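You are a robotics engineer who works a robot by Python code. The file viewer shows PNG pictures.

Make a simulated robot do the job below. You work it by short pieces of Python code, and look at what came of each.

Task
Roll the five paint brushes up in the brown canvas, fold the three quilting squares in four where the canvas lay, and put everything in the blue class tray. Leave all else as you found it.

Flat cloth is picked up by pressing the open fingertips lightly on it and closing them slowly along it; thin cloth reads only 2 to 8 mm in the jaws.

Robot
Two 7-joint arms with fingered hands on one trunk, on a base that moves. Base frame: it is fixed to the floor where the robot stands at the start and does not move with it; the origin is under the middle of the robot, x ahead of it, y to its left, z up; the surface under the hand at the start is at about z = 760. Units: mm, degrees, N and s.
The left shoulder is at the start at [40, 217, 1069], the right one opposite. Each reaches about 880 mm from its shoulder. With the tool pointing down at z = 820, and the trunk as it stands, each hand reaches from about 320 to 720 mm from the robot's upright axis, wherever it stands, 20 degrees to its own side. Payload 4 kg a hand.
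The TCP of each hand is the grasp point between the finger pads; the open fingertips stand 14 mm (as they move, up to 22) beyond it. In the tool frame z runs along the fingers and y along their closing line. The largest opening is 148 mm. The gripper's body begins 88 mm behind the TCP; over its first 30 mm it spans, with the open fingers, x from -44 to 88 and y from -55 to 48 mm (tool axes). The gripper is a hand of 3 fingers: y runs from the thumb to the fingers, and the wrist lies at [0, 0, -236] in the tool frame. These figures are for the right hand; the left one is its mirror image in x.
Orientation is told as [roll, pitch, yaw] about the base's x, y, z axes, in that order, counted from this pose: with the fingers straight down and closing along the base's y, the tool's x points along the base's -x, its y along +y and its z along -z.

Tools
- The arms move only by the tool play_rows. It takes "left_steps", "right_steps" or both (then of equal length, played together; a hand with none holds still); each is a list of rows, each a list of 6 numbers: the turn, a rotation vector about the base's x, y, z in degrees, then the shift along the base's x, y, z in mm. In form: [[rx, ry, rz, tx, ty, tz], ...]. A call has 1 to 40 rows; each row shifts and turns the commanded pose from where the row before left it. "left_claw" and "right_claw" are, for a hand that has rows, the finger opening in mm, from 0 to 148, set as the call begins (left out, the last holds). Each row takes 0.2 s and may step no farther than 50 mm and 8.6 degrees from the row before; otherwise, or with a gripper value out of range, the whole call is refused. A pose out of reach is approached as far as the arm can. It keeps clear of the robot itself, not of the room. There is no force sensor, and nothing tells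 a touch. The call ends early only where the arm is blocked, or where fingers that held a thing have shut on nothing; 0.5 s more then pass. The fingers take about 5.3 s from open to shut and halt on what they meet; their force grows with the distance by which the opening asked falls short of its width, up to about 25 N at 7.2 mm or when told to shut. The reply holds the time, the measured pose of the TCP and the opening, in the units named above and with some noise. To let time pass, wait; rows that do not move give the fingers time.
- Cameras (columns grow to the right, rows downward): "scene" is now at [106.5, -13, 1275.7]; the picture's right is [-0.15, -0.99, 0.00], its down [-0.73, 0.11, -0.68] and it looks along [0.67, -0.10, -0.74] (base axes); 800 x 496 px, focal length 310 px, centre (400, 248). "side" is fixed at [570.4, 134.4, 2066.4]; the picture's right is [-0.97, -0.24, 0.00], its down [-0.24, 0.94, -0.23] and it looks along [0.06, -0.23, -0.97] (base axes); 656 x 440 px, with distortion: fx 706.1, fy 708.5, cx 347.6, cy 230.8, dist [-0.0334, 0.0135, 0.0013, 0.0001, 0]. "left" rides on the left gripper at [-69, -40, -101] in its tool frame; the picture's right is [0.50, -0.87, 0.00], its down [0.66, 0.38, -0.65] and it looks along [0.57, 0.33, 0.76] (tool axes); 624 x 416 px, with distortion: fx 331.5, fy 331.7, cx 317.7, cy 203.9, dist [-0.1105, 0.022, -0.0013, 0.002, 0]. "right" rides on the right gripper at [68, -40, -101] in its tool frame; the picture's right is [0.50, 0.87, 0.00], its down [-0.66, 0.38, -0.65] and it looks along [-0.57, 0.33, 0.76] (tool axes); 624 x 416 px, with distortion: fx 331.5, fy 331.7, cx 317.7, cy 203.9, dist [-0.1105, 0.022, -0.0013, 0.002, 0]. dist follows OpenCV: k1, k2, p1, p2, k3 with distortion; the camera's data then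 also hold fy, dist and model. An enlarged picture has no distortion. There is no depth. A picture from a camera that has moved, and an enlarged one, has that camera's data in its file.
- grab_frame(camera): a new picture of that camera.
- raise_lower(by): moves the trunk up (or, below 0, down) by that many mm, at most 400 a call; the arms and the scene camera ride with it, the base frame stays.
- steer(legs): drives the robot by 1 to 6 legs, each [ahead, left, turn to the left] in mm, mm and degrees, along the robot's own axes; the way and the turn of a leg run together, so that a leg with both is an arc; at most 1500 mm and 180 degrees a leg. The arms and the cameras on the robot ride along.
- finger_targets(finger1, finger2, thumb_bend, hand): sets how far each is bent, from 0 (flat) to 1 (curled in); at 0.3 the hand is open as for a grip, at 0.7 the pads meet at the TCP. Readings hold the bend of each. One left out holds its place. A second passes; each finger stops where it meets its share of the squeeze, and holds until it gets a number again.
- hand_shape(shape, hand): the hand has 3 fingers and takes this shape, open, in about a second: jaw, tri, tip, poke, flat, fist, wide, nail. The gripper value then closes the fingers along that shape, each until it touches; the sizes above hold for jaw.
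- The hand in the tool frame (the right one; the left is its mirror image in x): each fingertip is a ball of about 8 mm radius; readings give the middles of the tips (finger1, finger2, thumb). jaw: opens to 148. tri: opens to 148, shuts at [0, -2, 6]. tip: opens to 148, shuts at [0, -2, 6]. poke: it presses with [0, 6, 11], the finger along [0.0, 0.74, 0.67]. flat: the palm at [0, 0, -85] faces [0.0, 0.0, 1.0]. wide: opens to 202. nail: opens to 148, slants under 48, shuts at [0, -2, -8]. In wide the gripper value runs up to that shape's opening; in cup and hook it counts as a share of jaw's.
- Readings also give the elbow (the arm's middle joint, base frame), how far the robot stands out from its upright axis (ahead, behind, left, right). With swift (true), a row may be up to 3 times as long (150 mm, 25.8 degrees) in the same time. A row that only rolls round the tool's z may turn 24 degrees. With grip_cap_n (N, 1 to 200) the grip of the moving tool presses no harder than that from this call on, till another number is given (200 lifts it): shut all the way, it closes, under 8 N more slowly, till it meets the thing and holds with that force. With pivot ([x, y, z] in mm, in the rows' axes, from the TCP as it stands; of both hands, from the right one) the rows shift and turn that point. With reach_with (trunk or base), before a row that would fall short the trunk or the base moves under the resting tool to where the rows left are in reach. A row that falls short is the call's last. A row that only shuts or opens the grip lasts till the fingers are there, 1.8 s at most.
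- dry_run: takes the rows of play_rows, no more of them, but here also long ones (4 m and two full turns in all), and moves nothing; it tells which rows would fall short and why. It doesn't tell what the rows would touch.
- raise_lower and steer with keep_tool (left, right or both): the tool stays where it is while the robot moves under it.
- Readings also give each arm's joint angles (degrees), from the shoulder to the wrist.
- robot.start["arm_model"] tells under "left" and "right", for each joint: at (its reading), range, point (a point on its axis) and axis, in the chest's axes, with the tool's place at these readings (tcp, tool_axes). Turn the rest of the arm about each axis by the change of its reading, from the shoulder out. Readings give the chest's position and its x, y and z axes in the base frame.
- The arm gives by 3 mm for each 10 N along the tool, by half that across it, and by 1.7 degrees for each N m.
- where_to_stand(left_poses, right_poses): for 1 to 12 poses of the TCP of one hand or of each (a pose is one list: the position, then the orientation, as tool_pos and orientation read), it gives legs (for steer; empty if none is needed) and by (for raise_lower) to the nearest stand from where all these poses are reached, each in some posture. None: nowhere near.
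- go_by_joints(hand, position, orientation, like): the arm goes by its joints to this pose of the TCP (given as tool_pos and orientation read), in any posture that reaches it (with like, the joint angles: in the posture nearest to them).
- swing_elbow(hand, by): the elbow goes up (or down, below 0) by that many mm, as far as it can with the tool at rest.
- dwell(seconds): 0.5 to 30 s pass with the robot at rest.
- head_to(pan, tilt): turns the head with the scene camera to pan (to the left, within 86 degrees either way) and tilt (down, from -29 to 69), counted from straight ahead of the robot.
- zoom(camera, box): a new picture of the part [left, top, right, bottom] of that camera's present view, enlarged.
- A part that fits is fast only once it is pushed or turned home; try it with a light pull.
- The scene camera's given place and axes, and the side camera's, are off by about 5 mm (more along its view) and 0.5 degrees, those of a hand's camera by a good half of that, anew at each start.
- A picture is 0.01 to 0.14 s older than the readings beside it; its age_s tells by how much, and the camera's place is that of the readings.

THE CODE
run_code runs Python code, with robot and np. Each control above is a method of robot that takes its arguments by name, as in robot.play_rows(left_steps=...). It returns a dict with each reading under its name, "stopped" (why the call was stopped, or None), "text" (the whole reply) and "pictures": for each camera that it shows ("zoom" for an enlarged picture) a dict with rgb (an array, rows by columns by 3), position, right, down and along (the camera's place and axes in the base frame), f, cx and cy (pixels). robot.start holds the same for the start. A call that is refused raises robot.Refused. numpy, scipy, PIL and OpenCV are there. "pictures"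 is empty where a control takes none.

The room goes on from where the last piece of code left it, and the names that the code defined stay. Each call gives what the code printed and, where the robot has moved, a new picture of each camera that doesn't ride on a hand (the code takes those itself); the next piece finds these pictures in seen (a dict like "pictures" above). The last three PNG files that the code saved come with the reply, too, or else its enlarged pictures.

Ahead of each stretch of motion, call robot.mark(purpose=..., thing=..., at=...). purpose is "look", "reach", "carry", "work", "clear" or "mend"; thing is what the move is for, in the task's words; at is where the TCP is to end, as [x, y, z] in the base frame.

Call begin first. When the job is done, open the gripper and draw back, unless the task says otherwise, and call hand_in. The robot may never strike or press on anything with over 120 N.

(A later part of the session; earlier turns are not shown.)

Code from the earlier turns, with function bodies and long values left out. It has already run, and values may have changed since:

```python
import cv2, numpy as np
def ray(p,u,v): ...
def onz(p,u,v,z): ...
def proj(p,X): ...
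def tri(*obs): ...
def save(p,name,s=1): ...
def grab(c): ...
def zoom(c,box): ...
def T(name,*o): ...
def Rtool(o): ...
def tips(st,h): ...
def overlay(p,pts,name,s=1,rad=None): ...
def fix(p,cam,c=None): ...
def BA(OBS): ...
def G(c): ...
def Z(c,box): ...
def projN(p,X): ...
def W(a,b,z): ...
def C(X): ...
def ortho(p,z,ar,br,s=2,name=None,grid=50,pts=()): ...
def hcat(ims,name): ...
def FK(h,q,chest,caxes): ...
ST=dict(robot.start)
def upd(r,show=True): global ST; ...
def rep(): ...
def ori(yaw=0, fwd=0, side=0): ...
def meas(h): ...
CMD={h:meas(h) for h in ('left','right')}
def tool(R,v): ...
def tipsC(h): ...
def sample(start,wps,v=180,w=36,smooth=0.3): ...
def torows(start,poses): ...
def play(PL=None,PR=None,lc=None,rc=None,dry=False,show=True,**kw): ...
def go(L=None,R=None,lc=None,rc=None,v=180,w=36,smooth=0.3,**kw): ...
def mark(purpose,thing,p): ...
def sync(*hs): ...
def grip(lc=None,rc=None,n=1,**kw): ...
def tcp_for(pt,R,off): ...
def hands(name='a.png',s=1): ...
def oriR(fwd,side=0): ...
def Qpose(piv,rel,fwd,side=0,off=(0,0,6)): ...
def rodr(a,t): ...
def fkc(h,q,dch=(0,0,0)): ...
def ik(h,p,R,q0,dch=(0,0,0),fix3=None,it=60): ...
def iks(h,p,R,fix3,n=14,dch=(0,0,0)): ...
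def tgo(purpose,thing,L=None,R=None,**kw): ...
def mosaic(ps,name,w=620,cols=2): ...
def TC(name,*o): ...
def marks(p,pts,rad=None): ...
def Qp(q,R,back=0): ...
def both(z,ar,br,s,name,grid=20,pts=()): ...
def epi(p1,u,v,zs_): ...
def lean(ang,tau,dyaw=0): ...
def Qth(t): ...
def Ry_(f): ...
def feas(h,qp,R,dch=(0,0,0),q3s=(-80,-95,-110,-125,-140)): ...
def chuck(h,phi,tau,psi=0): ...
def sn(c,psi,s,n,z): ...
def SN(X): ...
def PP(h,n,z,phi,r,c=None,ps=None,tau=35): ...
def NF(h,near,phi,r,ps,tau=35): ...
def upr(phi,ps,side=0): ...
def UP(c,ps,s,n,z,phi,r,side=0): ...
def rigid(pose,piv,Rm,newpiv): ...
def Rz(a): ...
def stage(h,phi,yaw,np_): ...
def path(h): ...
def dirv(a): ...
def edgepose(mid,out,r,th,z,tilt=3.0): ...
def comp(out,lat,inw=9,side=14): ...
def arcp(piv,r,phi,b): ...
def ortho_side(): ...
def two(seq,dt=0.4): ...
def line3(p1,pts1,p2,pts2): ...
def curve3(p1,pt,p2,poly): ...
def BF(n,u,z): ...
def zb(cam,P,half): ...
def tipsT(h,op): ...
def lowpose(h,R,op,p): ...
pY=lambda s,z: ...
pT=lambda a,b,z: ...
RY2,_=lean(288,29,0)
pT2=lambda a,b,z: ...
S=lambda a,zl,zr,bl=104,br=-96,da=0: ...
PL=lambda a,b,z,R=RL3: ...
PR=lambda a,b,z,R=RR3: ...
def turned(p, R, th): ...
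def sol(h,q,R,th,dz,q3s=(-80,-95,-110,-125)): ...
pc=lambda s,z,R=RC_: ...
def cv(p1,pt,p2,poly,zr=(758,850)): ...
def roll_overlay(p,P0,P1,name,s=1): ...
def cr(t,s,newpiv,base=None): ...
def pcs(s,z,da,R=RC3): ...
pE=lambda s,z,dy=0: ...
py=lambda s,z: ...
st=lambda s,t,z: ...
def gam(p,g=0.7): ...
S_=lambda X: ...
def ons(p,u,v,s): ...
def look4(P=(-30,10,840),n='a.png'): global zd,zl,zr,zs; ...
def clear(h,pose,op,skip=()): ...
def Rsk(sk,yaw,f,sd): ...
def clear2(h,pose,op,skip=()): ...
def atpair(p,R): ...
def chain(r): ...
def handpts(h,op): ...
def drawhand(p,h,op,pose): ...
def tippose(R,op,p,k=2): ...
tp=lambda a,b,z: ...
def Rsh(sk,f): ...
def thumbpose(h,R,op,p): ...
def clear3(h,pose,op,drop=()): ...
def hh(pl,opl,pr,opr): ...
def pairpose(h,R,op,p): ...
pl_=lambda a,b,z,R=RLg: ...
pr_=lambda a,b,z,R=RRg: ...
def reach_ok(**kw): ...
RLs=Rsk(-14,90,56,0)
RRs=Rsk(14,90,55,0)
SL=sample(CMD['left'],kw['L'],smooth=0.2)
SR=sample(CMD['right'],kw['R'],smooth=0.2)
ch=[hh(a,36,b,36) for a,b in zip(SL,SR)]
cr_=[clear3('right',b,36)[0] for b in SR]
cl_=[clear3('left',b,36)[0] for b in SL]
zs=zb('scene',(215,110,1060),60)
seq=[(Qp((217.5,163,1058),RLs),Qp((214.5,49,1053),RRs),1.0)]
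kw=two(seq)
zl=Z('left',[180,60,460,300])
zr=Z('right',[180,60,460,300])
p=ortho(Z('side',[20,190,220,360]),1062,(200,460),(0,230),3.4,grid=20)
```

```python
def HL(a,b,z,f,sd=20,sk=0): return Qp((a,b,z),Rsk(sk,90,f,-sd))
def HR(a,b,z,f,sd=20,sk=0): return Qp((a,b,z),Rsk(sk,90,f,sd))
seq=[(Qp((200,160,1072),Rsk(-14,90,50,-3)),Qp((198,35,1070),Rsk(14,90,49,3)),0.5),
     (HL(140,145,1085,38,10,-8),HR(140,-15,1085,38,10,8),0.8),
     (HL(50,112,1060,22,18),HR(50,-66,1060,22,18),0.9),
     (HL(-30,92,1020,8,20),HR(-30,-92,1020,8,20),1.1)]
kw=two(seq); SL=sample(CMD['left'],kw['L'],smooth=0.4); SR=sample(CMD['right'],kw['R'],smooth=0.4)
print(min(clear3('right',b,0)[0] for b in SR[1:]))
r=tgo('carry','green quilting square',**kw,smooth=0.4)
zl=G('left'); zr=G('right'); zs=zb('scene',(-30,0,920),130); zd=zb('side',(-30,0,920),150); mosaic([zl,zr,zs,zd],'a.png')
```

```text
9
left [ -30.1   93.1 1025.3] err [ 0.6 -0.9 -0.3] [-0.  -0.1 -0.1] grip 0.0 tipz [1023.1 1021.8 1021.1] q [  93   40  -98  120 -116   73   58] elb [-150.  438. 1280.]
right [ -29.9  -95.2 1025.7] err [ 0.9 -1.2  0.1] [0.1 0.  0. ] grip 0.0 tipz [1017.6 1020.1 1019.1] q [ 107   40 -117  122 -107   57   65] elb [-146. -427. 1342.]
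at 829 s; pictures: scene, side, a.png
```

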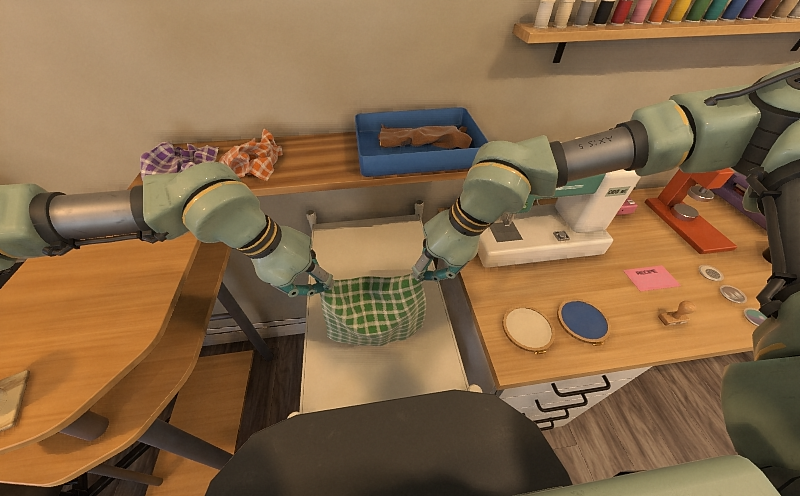

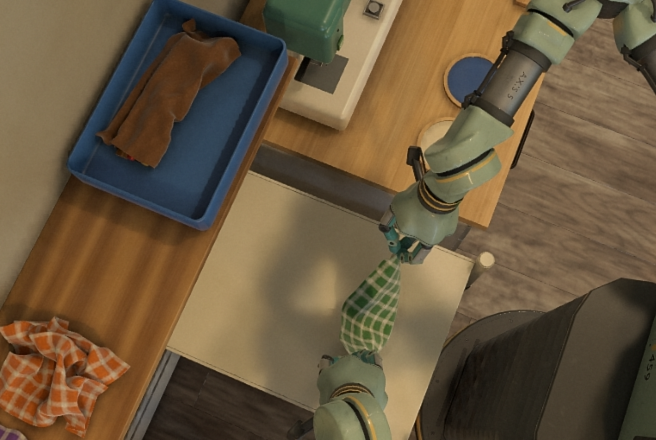

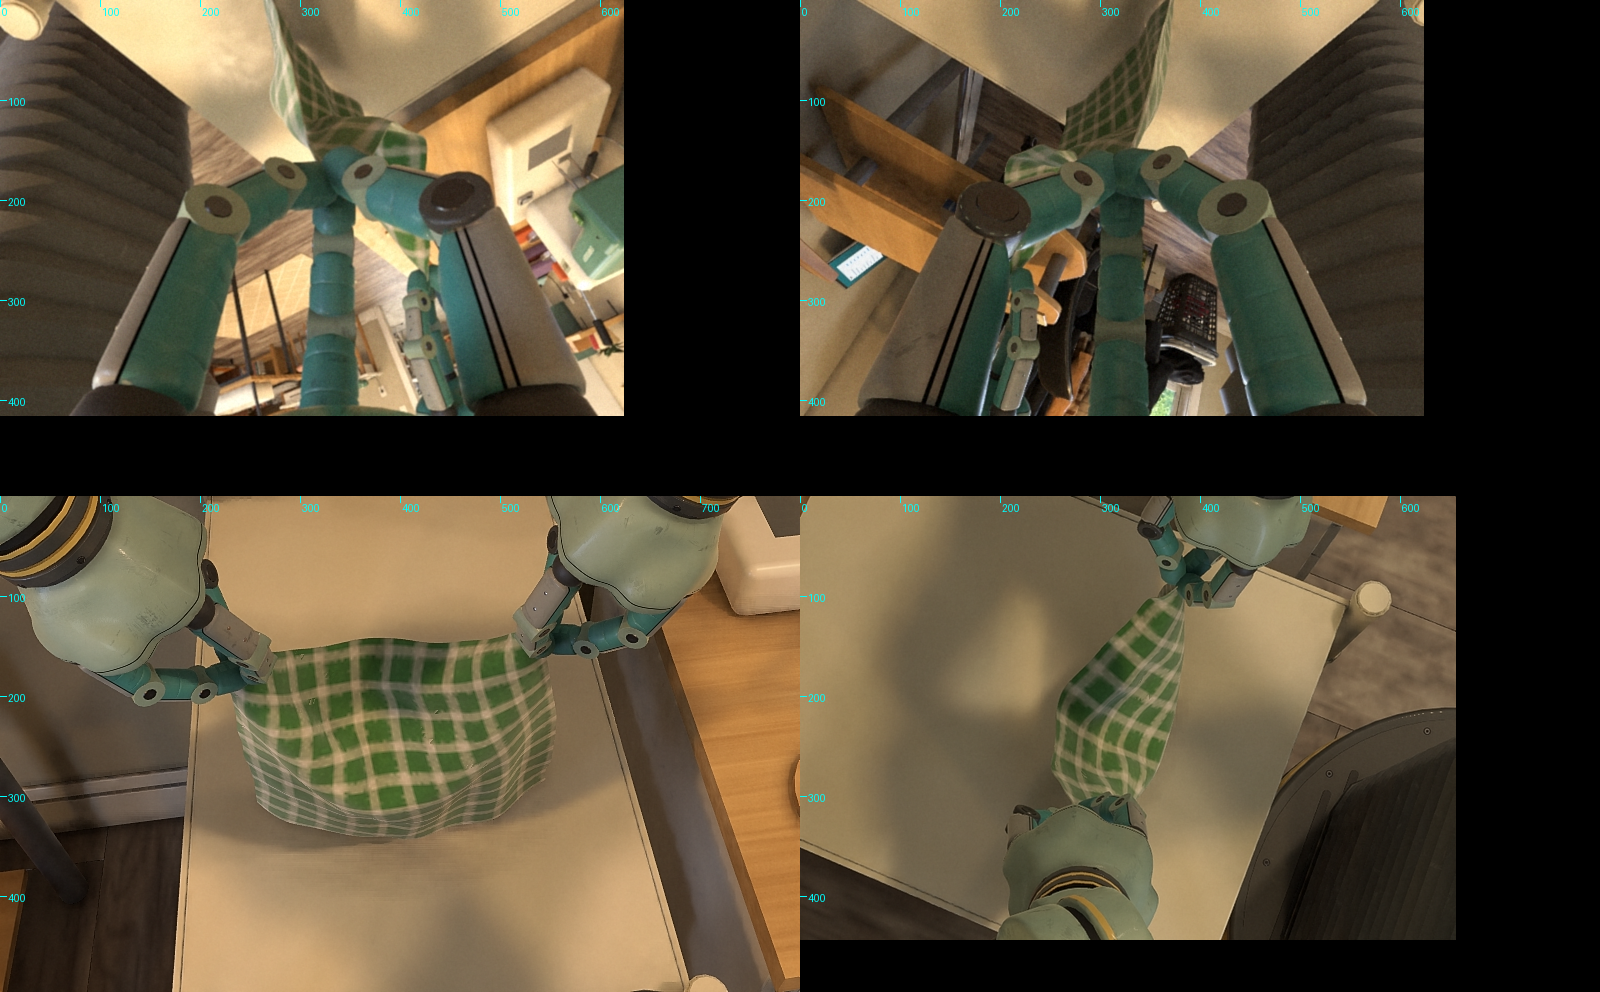

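```python
zs=zb('scene',(-30,0,920),62); zl=G('left'); zr=G('right'); zd=zb('side',(-20,0,1000),75)
mosaic([zs,zd],'a.png')
print(tipsC('left').mean(0),tipsC('right').mean(0))
```

```text
[ -27.3   88.2 1022. ] [ -29.1  -93.3 1019. ]
at 830 s; pictures: a.png
```

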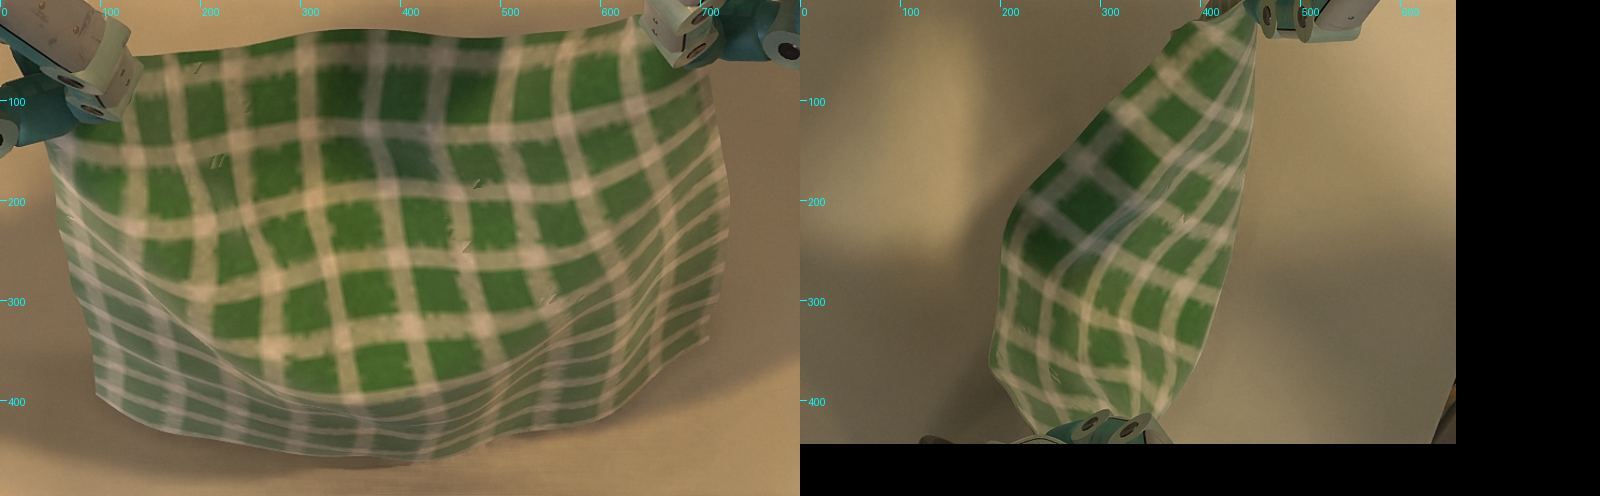

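```python
def ona(p,u,v,a):
    A=C(onz(p,u,v,760)); B=C(onz(p,u,v,900)); k=(a-A[0])/(B-A)[0]; return A+k*(B-A)
for uv in [(97,395),(710,340),(420,463)]: print(uv,[ona(zs,*uv,a).round() for a in (-40,-20,0)])
l1=Z('left',[200,0,440,160]); r1=Z('right',[200,0,440,160]); mosaic([l1,r1],'a.png')
for P in [(-20,125,790),(-20,-125,790),(-20,0,790)]: print(P,np.ravel(proj(zl,W(*[float(x) for x in P]))).round(),np.ravel(proj(zr,W(*[float(x) for x in P]))).round())
print([C(onz(zd,*uv,z)).round() for uv,z in [((205,215),1000),((190,360),1005),((300,110),1005),((385,25),1015)]])
```

```text
(97, 395) [array([-40., 106., 868.]), array([-20., 112., 831.]), array([  0., 119., 795.])]
(710, 340) [array([ -40., -101.,  855.]), array([ -20., -107.,  818.]), array([   0., -113.,  781.])]
(420, 463) [array([-40.,   2., 790.]), array([-20.,   3., 749.]), array([  0.,   3., 708.])]
(-20, 125, 790) [222. -67.] [286. 122.]
(-20, -125, 790) [352. 121.] [418. -68.]
(-20, 0, 790) [304.  50.] [335.  51.]
[array([  21.,   14., 1000.]), array([   6.,   62., 1005.]), array([   5.,  -32., 1005.]), array([ -11.,  -69., 1015.])]
at 830 s; pictures: a.png
```

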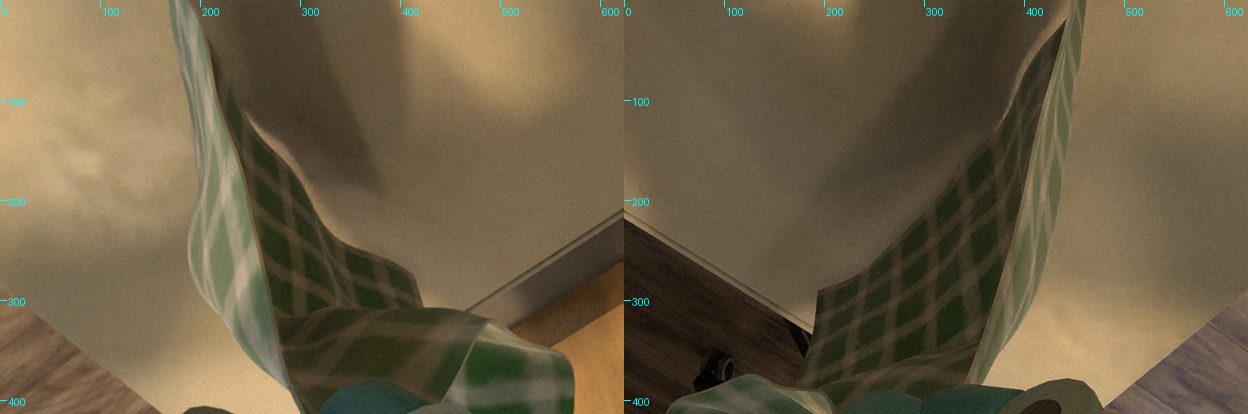

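```python
cR=TC('bottom R',(l1,415,275),(zs,710,340)); cL=TC('bottom L',(r1,194,290),(zs,97,395))
print(np.linalg.norm(cL-tipsC('left').mean(0)),np.linalg.norm(cR-tipsC('right').mean(0)),np.linalg.norm(cL-cR))
print(cv(zs,(420,463),l1,[(210,40),(245,112),(295,170),(330,230)],(750,850)))
```

```text
bottom R [   0.6 -113.5  783. ] [1.6, 1.6]
bottom L [  4.1 120.5 789. ] [0.8, 0.8]
237.2966082014311 238.6793716830013 234.13750233570016
(np.float64(0.0), array([-25.2,   2.7, 759.5]))
at 830 s; pictures: none, as the robot has not moved
```

```python
def HH(a,z,f,w,d,sd=20,b0=0): return (HL(a,b0+w/2+3,z,f,sd),HR(a,b0-w/2,z,f,sd),d)
seq=[HH(-62,1028,6,217,0.7),HH(-20,1000,6,217,0.4),HH(60,925,8,217,0.75),HH(140,845,15,217,0.8),HH(205,792,22,217,0.7)]
kw=two(seq); SL=sample(CMD['left'],kw['L'],smooth=0.3); SR=sample(CMD['right'],kw['R'],smooth=0.3)
print(min(clear3('right',b,0)[0] for b in SR),min(clear3('left',b,0)[0] for b in SL))
print(SR[-1][0]+tool(SR[-1][1],[0,0,-236]), SR[-1][0]+tool(SR[-1][1],[78,-46,-113]))
go(**kw,dry=True,smooth=0.3)
sm=zb('side',(250,-330,900),110); ss=zb('scene',(250,-330,880),90); mosaic([sm,ss],'a.png')
```

```text
60 60
[ 119.8 -191.3 1002.8] [ 215.8 -222.5  888.2]
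19 rows: every row is in reach
left fingertips at the last pose, as now bent (base frame): [[808.0, 60.0, 794.0], [809.0, 51.0, 794.0], [818.0, 58.0, 795.0]]
right fingertips at the last pose, as now bent (base frame): [[776.0, -164.0, 790.0], [773.0, -154.0, 791.0], [783.0, -159.0, 794.0]]
at 830 s; pictures: scene, side, a.png
```

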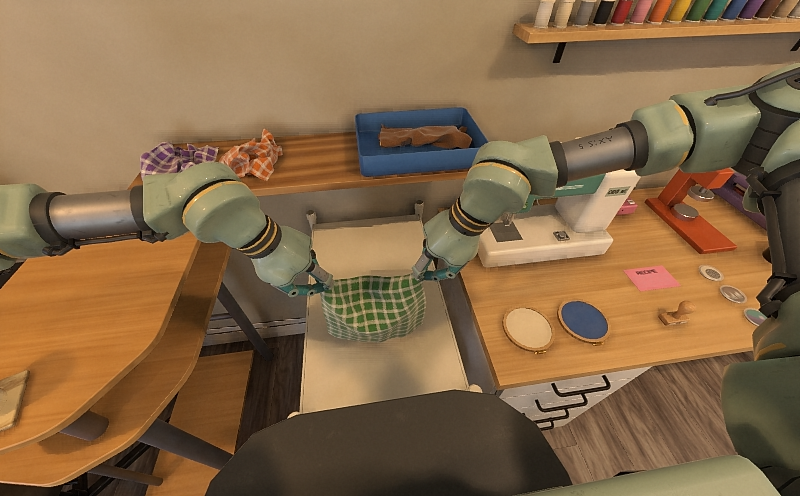

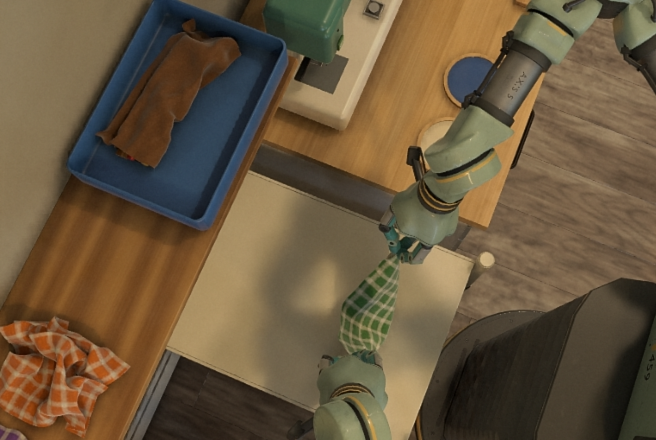

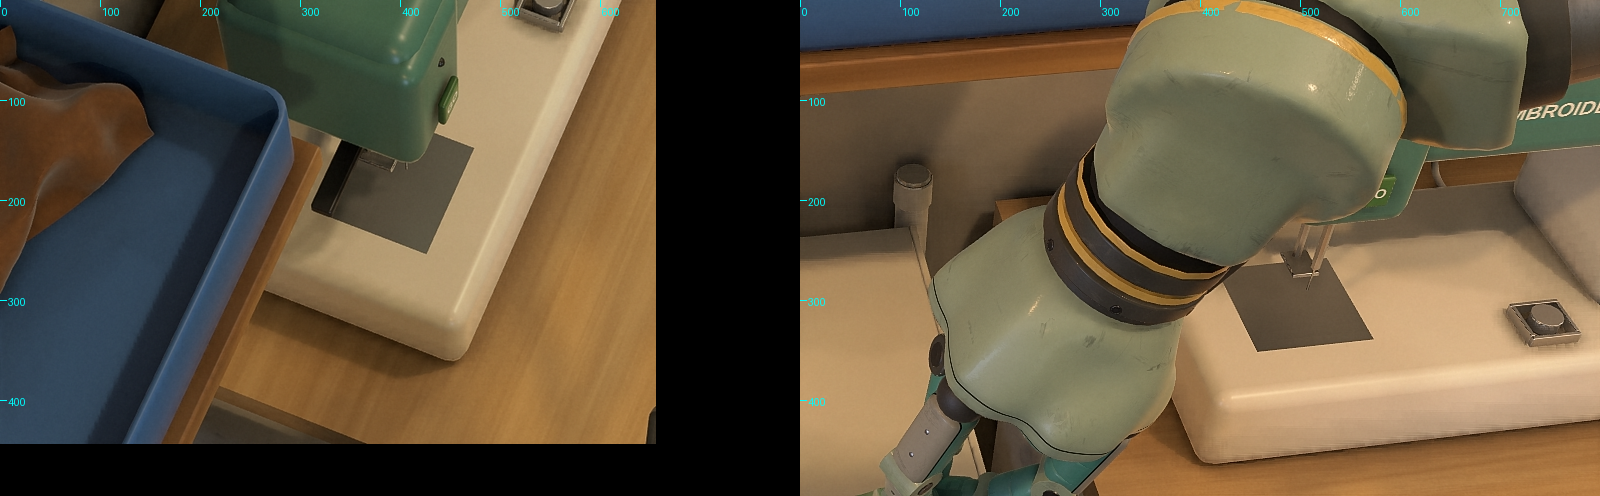

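```python
print(TC('button',(sm,450,98),(ss,588,190)))
r=tgo('work','green quilting square',**kw,smooth=0.3)
both(762,(-120,260),(-190,190),2.1,'a.png'); ps=hands('b.png',1.2)
```

```text
button [ 201.5 -408.1  960.9] [2.7, 2.7]
[ 201.5 -408.1  960.9]
left [202.7 112.7 797.2] err [-0.2 -0.9 -0. ] [ 0.2 -0.2 -0.2] grip 0.0 tipz [796.6 797.6 794.9] q [  65   16  -92   45 -102   45    8] elb [-120.  296. 1121.]
right [ 203.2 -111.5  797. ] err [ 0.4 -0.9 -0.2] [ 0.1 -0.   0.1] grip 0.0 tipz [788.8 792.2 795. ] q [  70   19 -107   48  -88   36   12] elb [-104. -299. 1145.]
at 836 s; pictures: scene, side, a.png, b.png
```

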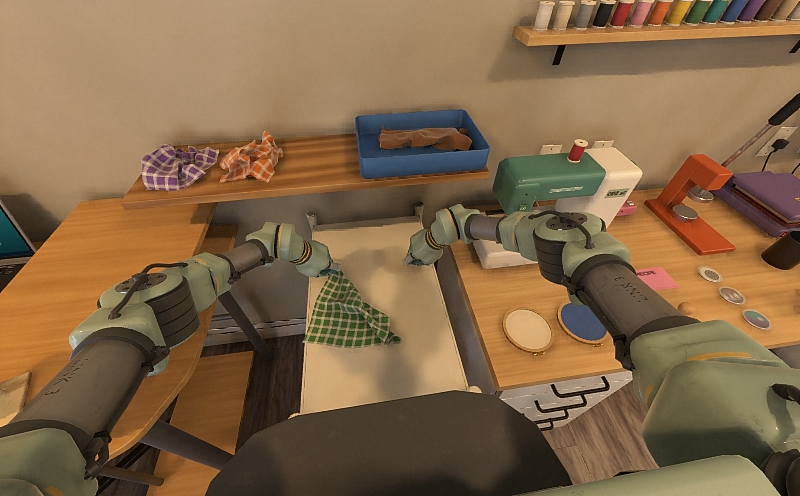

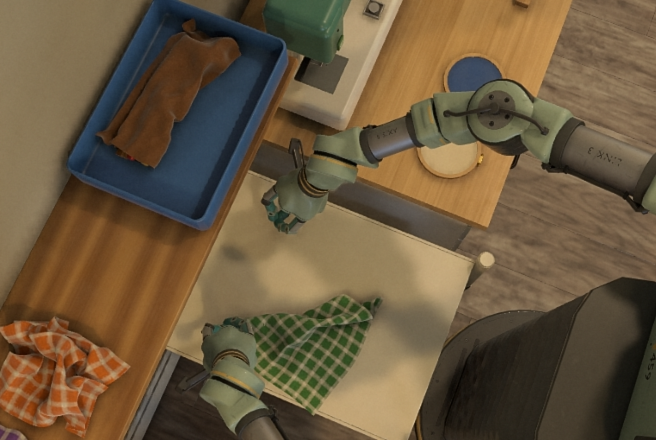

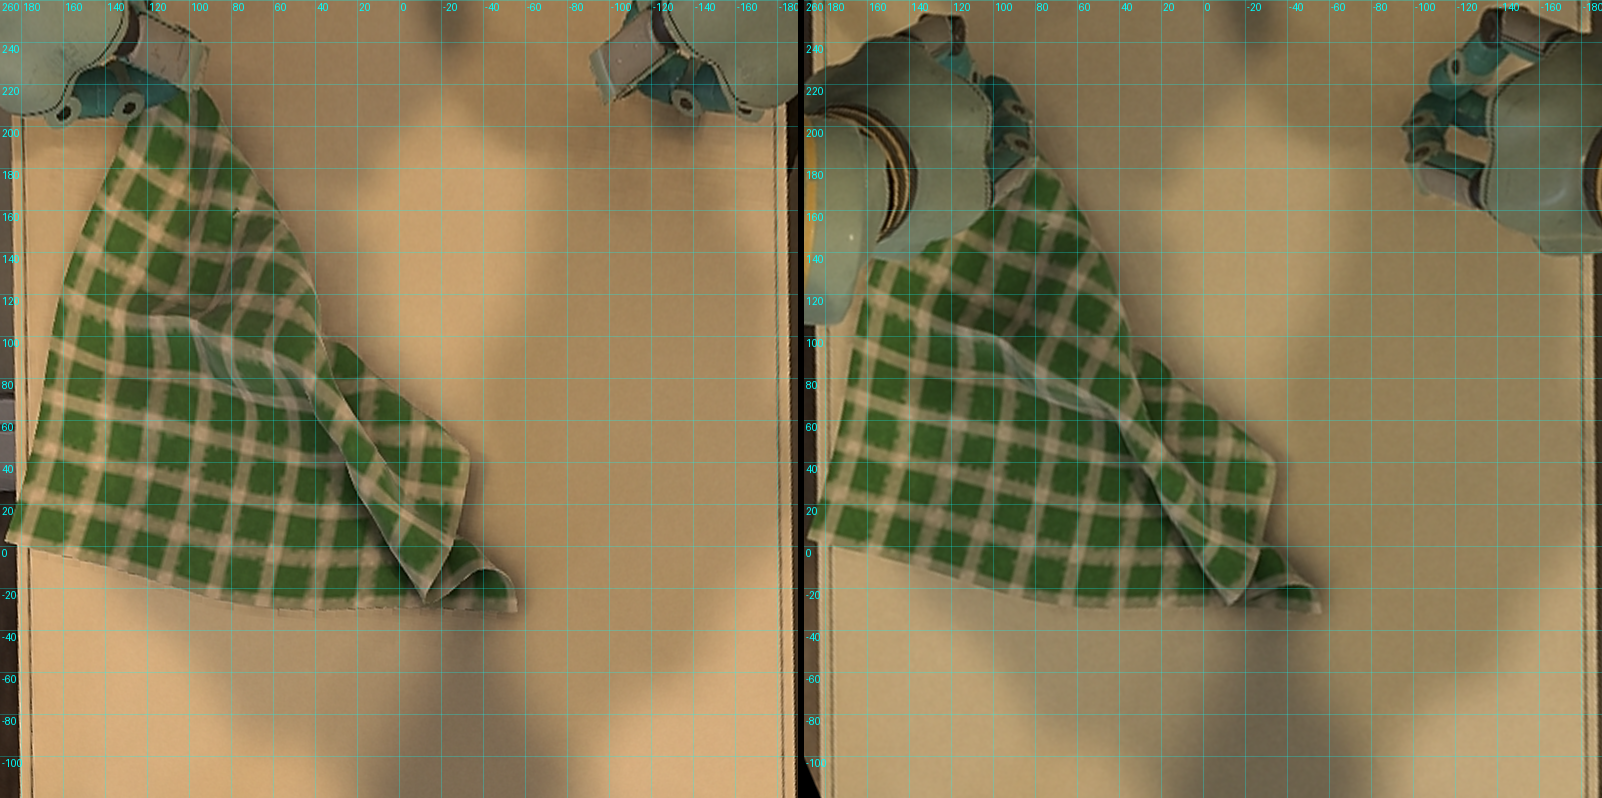

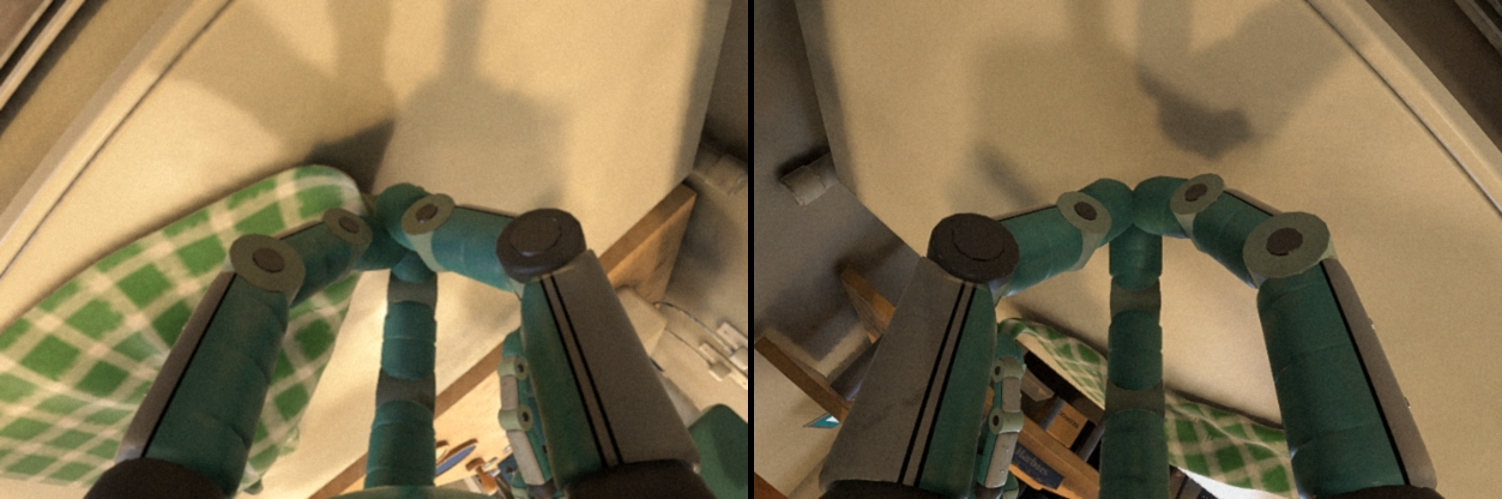

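```python
s1=zb('scene',(15,-15,765),28); d1=zb('side',(15,-15,765),42); mosaic([s1,d1],'a.png')
```

```text
at 836 s; pictures: a.png
```

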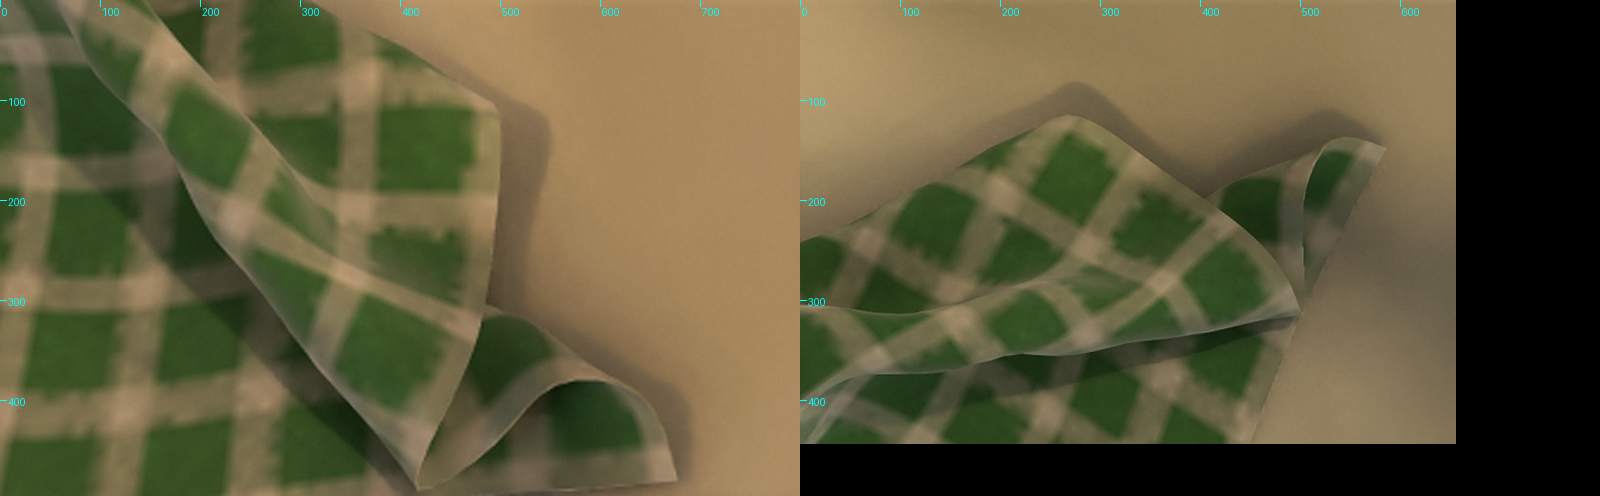

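```python
seq=[(HL(140,105,880,16,14),HR(150,-135,850,16,28),0.8),(HL(60,85,1020,6,6),HR(70,-160,900,8,42),1.0),(HL(10,70,1125,0,0),HR(10,-170,925,0,55),0.9)]
kw=two(seq); SL=sample(CMD['left'],kw['L'],smooth=0.4)
print(min(clear3('left',b,0)[0] for b in SL))
r=tgo('mend','green quilting square',**kw,smooth=0.4,rc=40)
zl=G('left'); zr=G('right'); zs=zb('scene',(10,40,950),100); zd=zb('side',(10,40,950),110); mosaic([zl,zr,zs,zd],'a.png')
```

```text
61
left [  10.2   69.3 1130.4] err [ 0.2 -0.7 -0.6] [ 0.1 -0.  -0.1] grip 0.0 tipz [1129.4 1124.8 1126.9] q [ 112   20 -104   96 -101  100   40] elb [-115.  322. 1394.]
right [  11.1 -175.6  928.8] err [ 1.1 -0.7  0.4] [-0.1  0.  -0.1] grip 40.7 tipz [905.6 945.1 925.6] q [ 65  55 -90  88 -59  57 -13] elb [-220. -495. 1172.]
at 841 s; pictures: scene, side, a.png
```

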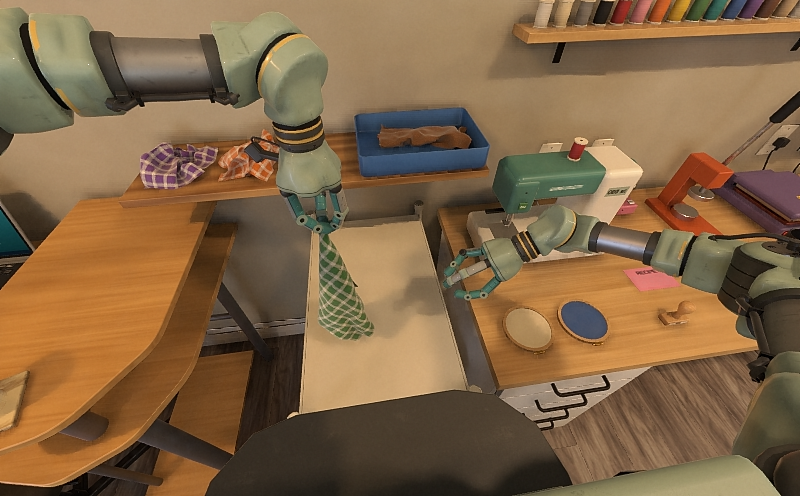

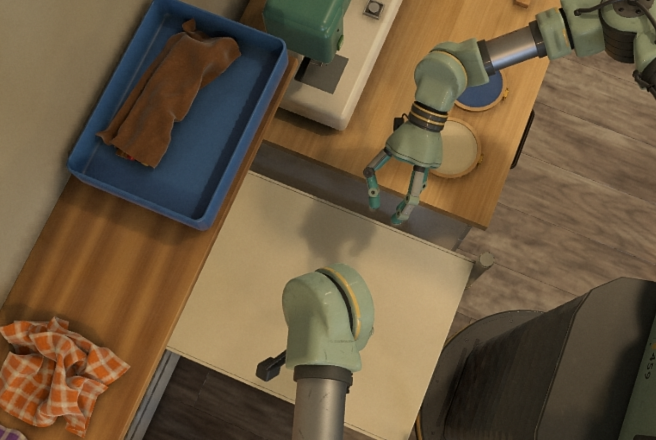

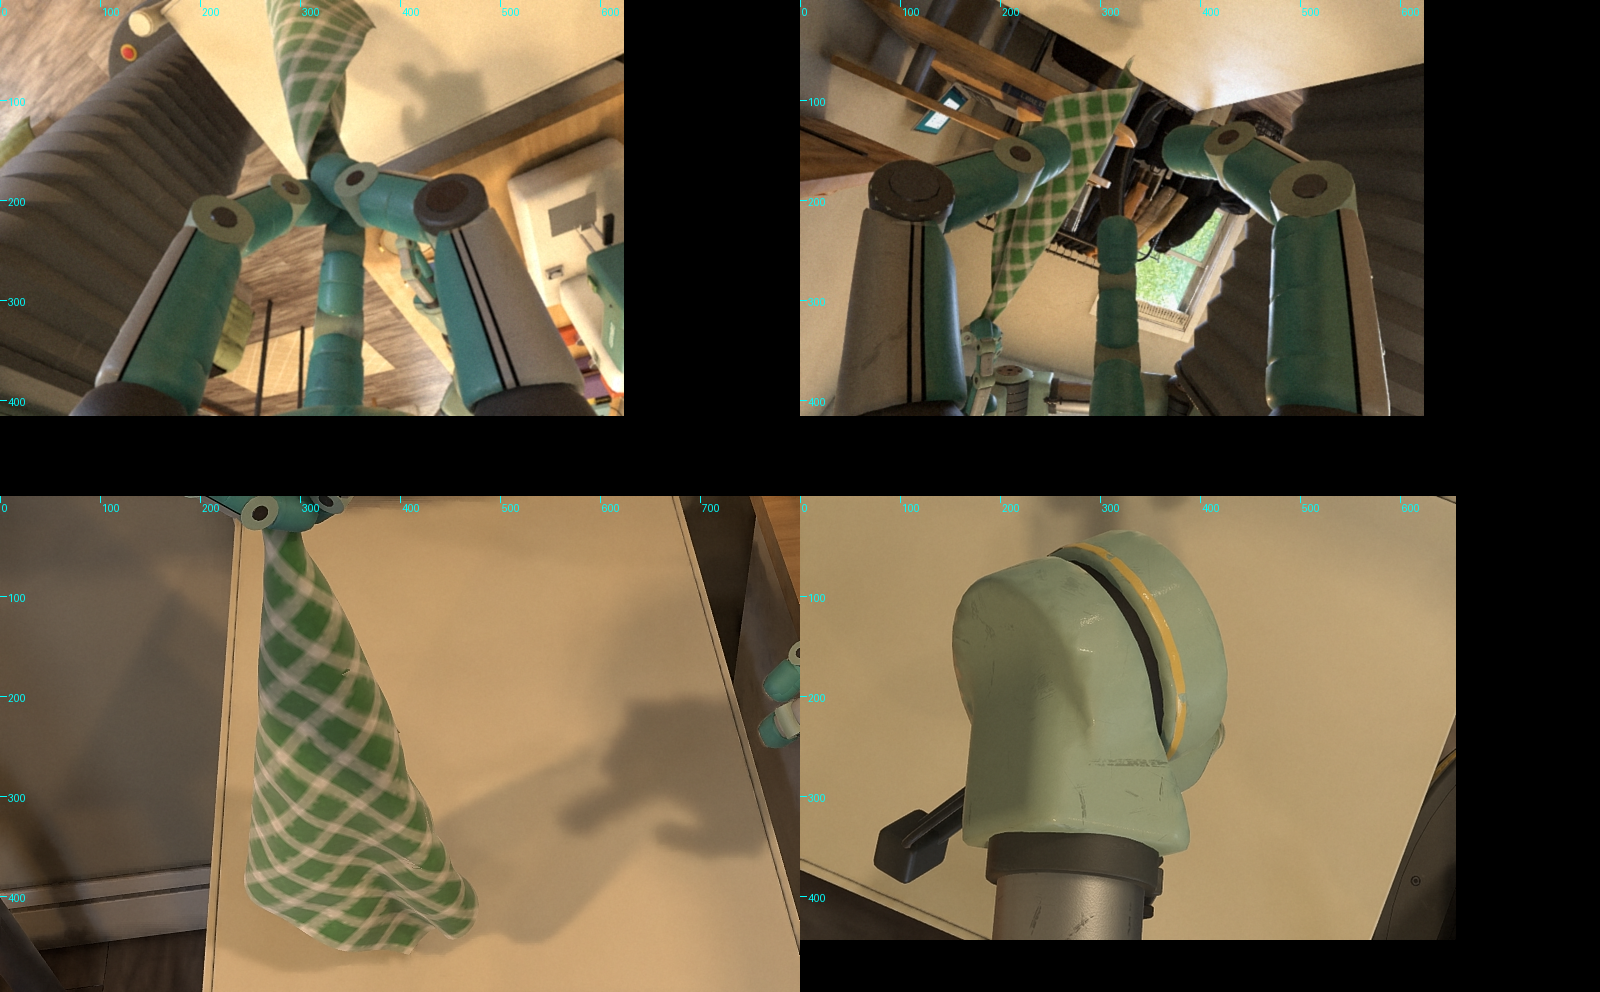

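```python
r1=Z('right',[120,40,420,340]); l1=Z('left',[230,0,470,160]); s1=zb('scene',(10,40,900),50); mosaic([gam(r1),gam(l1),s1],'a.png')
print(ST['left_fingertips'],ST['left_bend'])
```

```text
[[8.6, 3.5, 1.0], [10.4, -5.4, 5.6], [0.0, -2.4, 3.5]] [0.75, 0.7, 0.72]
at 844 s; pictures: a.png
```

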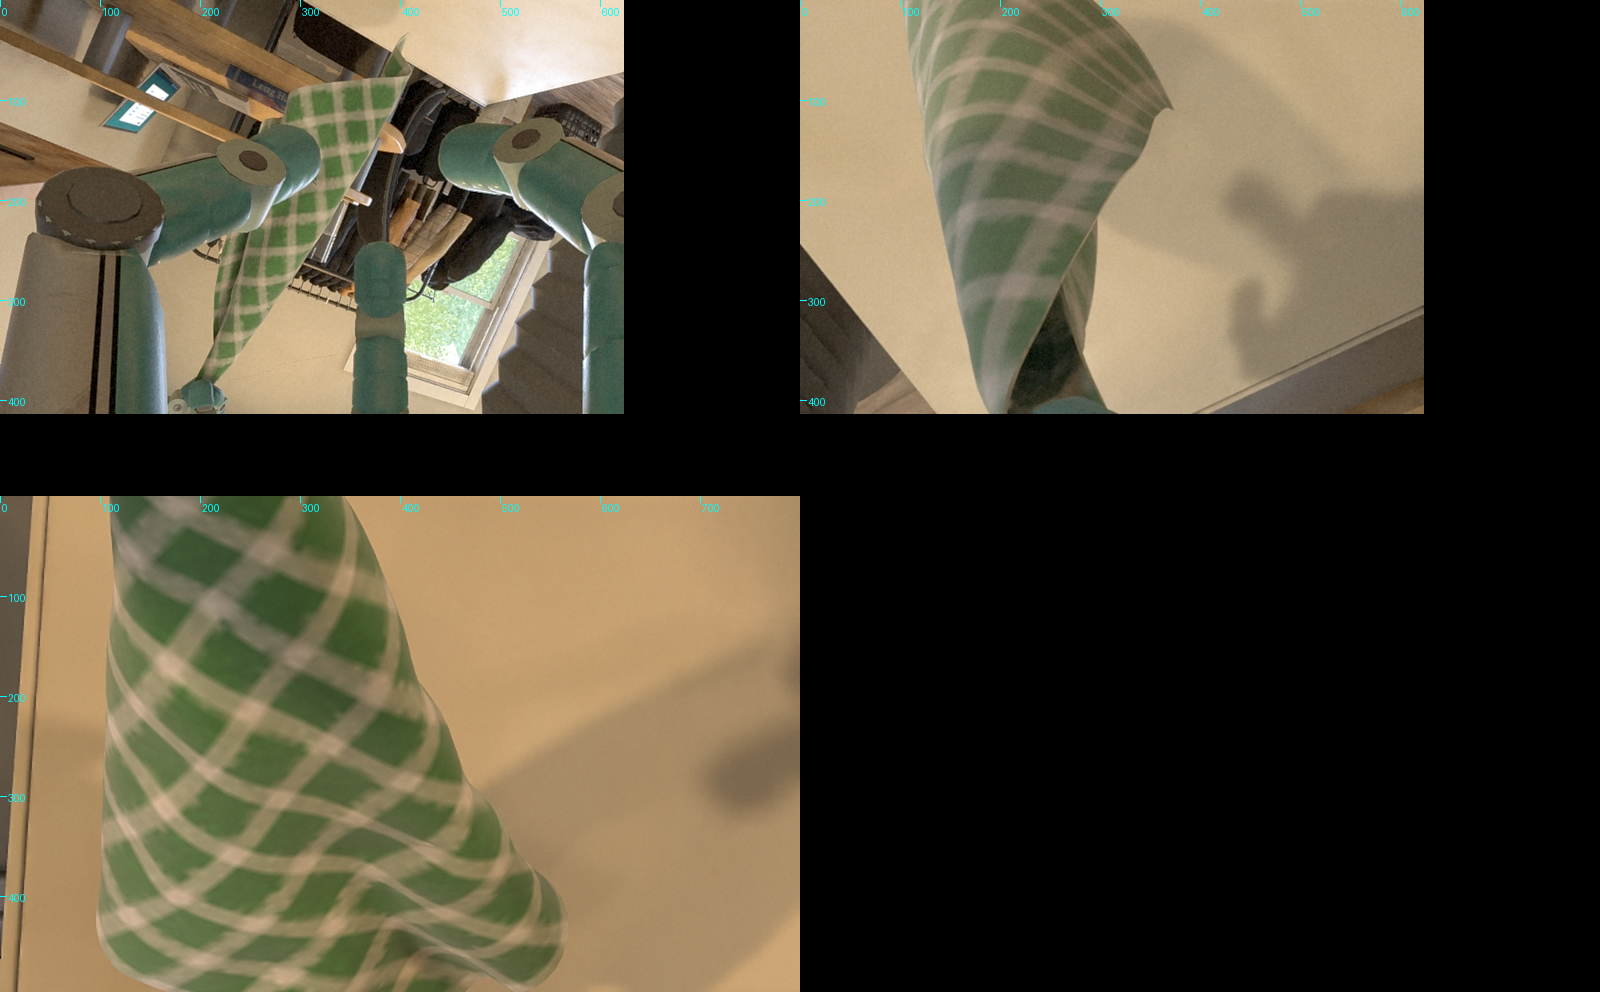

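```python
def ray(p,u,v):
    A=C(np.array(p['position'],float)); B=C(onz(p,u,v,A[2]-100)); d=(B-A)/np.linalg.norm(B-A)
    if np.dot(W(*[float(x) for x in A+d])-W(*[float(x) for x in A]),p['along'])<0: d=-d
    return A,d
def onsph(p,u,v,c,r):
    A,d=ray(p,u,v); b=np.dot(d,A-c); disc=b*b-np.dot(A-c,A-c)+r*r
    if disc<0: return None
    return [(A+d*t).round() for t in (-b-np.sqrt(disc),-b+np.sqrt(disc)) if t>0]
Ap=tipsC('left').mean(0); print(Ap)
print('D',onsph(l1,372,108,Ap,236)); Dg=onsph(l1,372,108,Ap,236)[-1]; print(np.ravel(proj(r1,W(*[float(x) for x in Dg]))))
print('B',onsph(r1,290,90,Ap,236), 'C',onsph(r1,405,35,Ap,332))
r2=Z('right',[215,45,355,165]); r3=Z('right',[160,180,300,330]); mosaic([gam(r2),gam(r3)],'a.png')
```

```text
[  11.6   63.  1127. ]
Traceback (most recent call last):
  File "code311", line 2, in ray
    A=C(np.array(p['position'],float)); B=C(onz(p,u,v,A[2]-100)); d=(B-A)/np.linalg.norm(B-A)
                                            ~~~^^^^^^^^^^^^^^^^
  File "code2", line 15, in onz
    o,d=ray(p,u,v); return o+d*(z-o[2])/d[2]
        ~~~^^^^^^^
  File "code311", line 2, in ray
    A=C(np.array(p['position'],float)); B=C(onz(p,u,v,A[2]-100)); d=(B-A)/np.linalg.norm(B-A)
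  File "code6", line 15, in C
    def C(X): X=np.array(X,float)-O; return np.stack([X@EA,X@EB,X[...,2]],-1)
                                            ~~~~~~~~^^^^^^^^^^^^^^^^^^^^^^^^^
RecursionError: maximum recursion depth exceeded
at 844 s; pictures: none, as the robot has not moved
```

```python
import linecache
src=''.join(linecache.getlines('code2'))
exec(src[src.index('def ray'):src.index('def onz')])
def rayC(p,u,v):
    o,d=ray(p,u,v); A=C(o); return A,C(o+d)-A
def onsph(p,u,v,c,r):
    A,d=rayC(p,u,v); b=np.dot(d,A-c); disc=b*b-np.dot(A-c,A-c)+r*r
    if disc<0: return None
    return [(A+d*t).round() for t in (-b-np.sqrt(disc),-b+np.sqrt(disc)) if t>0]
PJ=lambda p,X: np.ravel(proj(p,W(*[float(x) for x in X]))).round()
Dg=onsph(l1,372,108,Ap,236)[-1]; print('D',Dg,PJ(r1,Dg))
print('B',onsph(r1,290,90,Ap,236), 'C',onsph(r1,405,35,Ap,332))
rz2=Z('right',[215,45,355,165]); rz3=Z('right',[160,180,300,330]); mosaic([gam(rz2),gam(rz3)],'a.png')
```

```text
D [ 56.  42. 896.] [265. 111.]
B None C [array([  22., -149.,  872.]), array([-15.,  35., 797.])]
at 844 s; pictures: a.png
```

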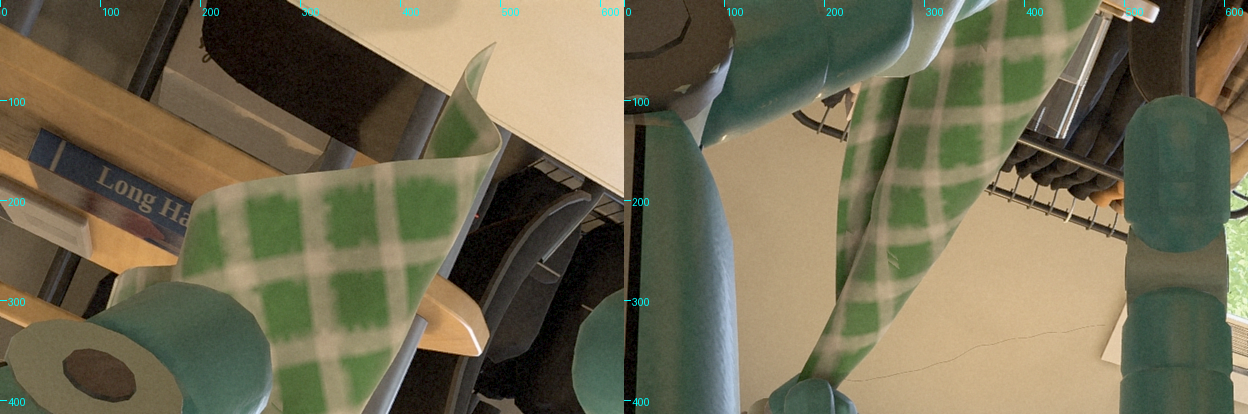

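```python
for uv,s in [((352,72),18),((328,38),40),((295,5),62)]: print(onsph(l1,*uv,Ap,np.hypot(236,s)))
for uv,rr in [((350,128),205),((325,175),160),((297,218),115)]: print(onsph(l1,*uv,Ap,rr))
print('inner',[onsph(rz2,*uv,Ap,rr) for uv,rr in [((200,188),244),((200,188),250),((350,165),270),((497,140),295)]])
print(TC('D?',(l1,372,108),(rz2,122,270)), np.linalg.norm(_-Ap) if False else '')
```

```text
[array([ 54.,  57., 894.])]
[array([ 51.,  71., 891.])]
[array([ 45.,  86., 886.])]
[array([ 46.,  49., 925.])]
[array([ 33.,  53., 969.])]
[array([  47.,  132., 1212.]), array([  24.,   61., 1013.])]
inner [None, None, None, None]
D? [ 55.7  44.3 902.4] [0.2, 0.2]
[ 55.7  44.3 902.4]
at 844 s; pictures: none, as the robot has not moved
```

```python
def frame(h_ang,tilt,roll=0):
    """tool points along cart angle h_ang, tilt from straight down; thumb to the right of that heading; roll about the tool axis"""
    return Rsk(h_ang,roll,tilt,0)
Rt=frame(76,68,0); print(tool(Rt,[0,0,1]),tool(Rt,[0,-1,0]))
seq=[(Qp((10,70,1125),ori(40)),Qp((-2,-62,940),Rt),1.8)]
r=tgo('reach','green quilting square',**two(seq),smooth=0.4,rc=32)
robot.dwell(seconds=0.5) if False else None
zl=G('left'); zr=G('right'); zs=zb('scene',(10,20,930),70); mosaic([zl,zr,zs],'a.png')
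```

```text
[ 0.2  0.9 -0.4] [ 1.  -0.2  0. ]
left [   9.8   69.  1130.3] err [-0.2 -1.  -0.7] [ 0.1 -0.   0. ] grip 0.0 tipz [1130.3 1124.8 1126.8] q [ 113   20 -106   96  -99   97   -9] elb [-116.  320. 1402.]
right [ -2.9 -68.7 942. ] err [ 0.5 -1.3 -0.2] [ 0.2  0.  -0. ] grip 30.6 tipz [921.6 957.9 939.5] q [ 55  52 -86 104 -49  22   4] elb [-227. -482. 1130.]
at 847 s; pictures: scene, side, a.png
```

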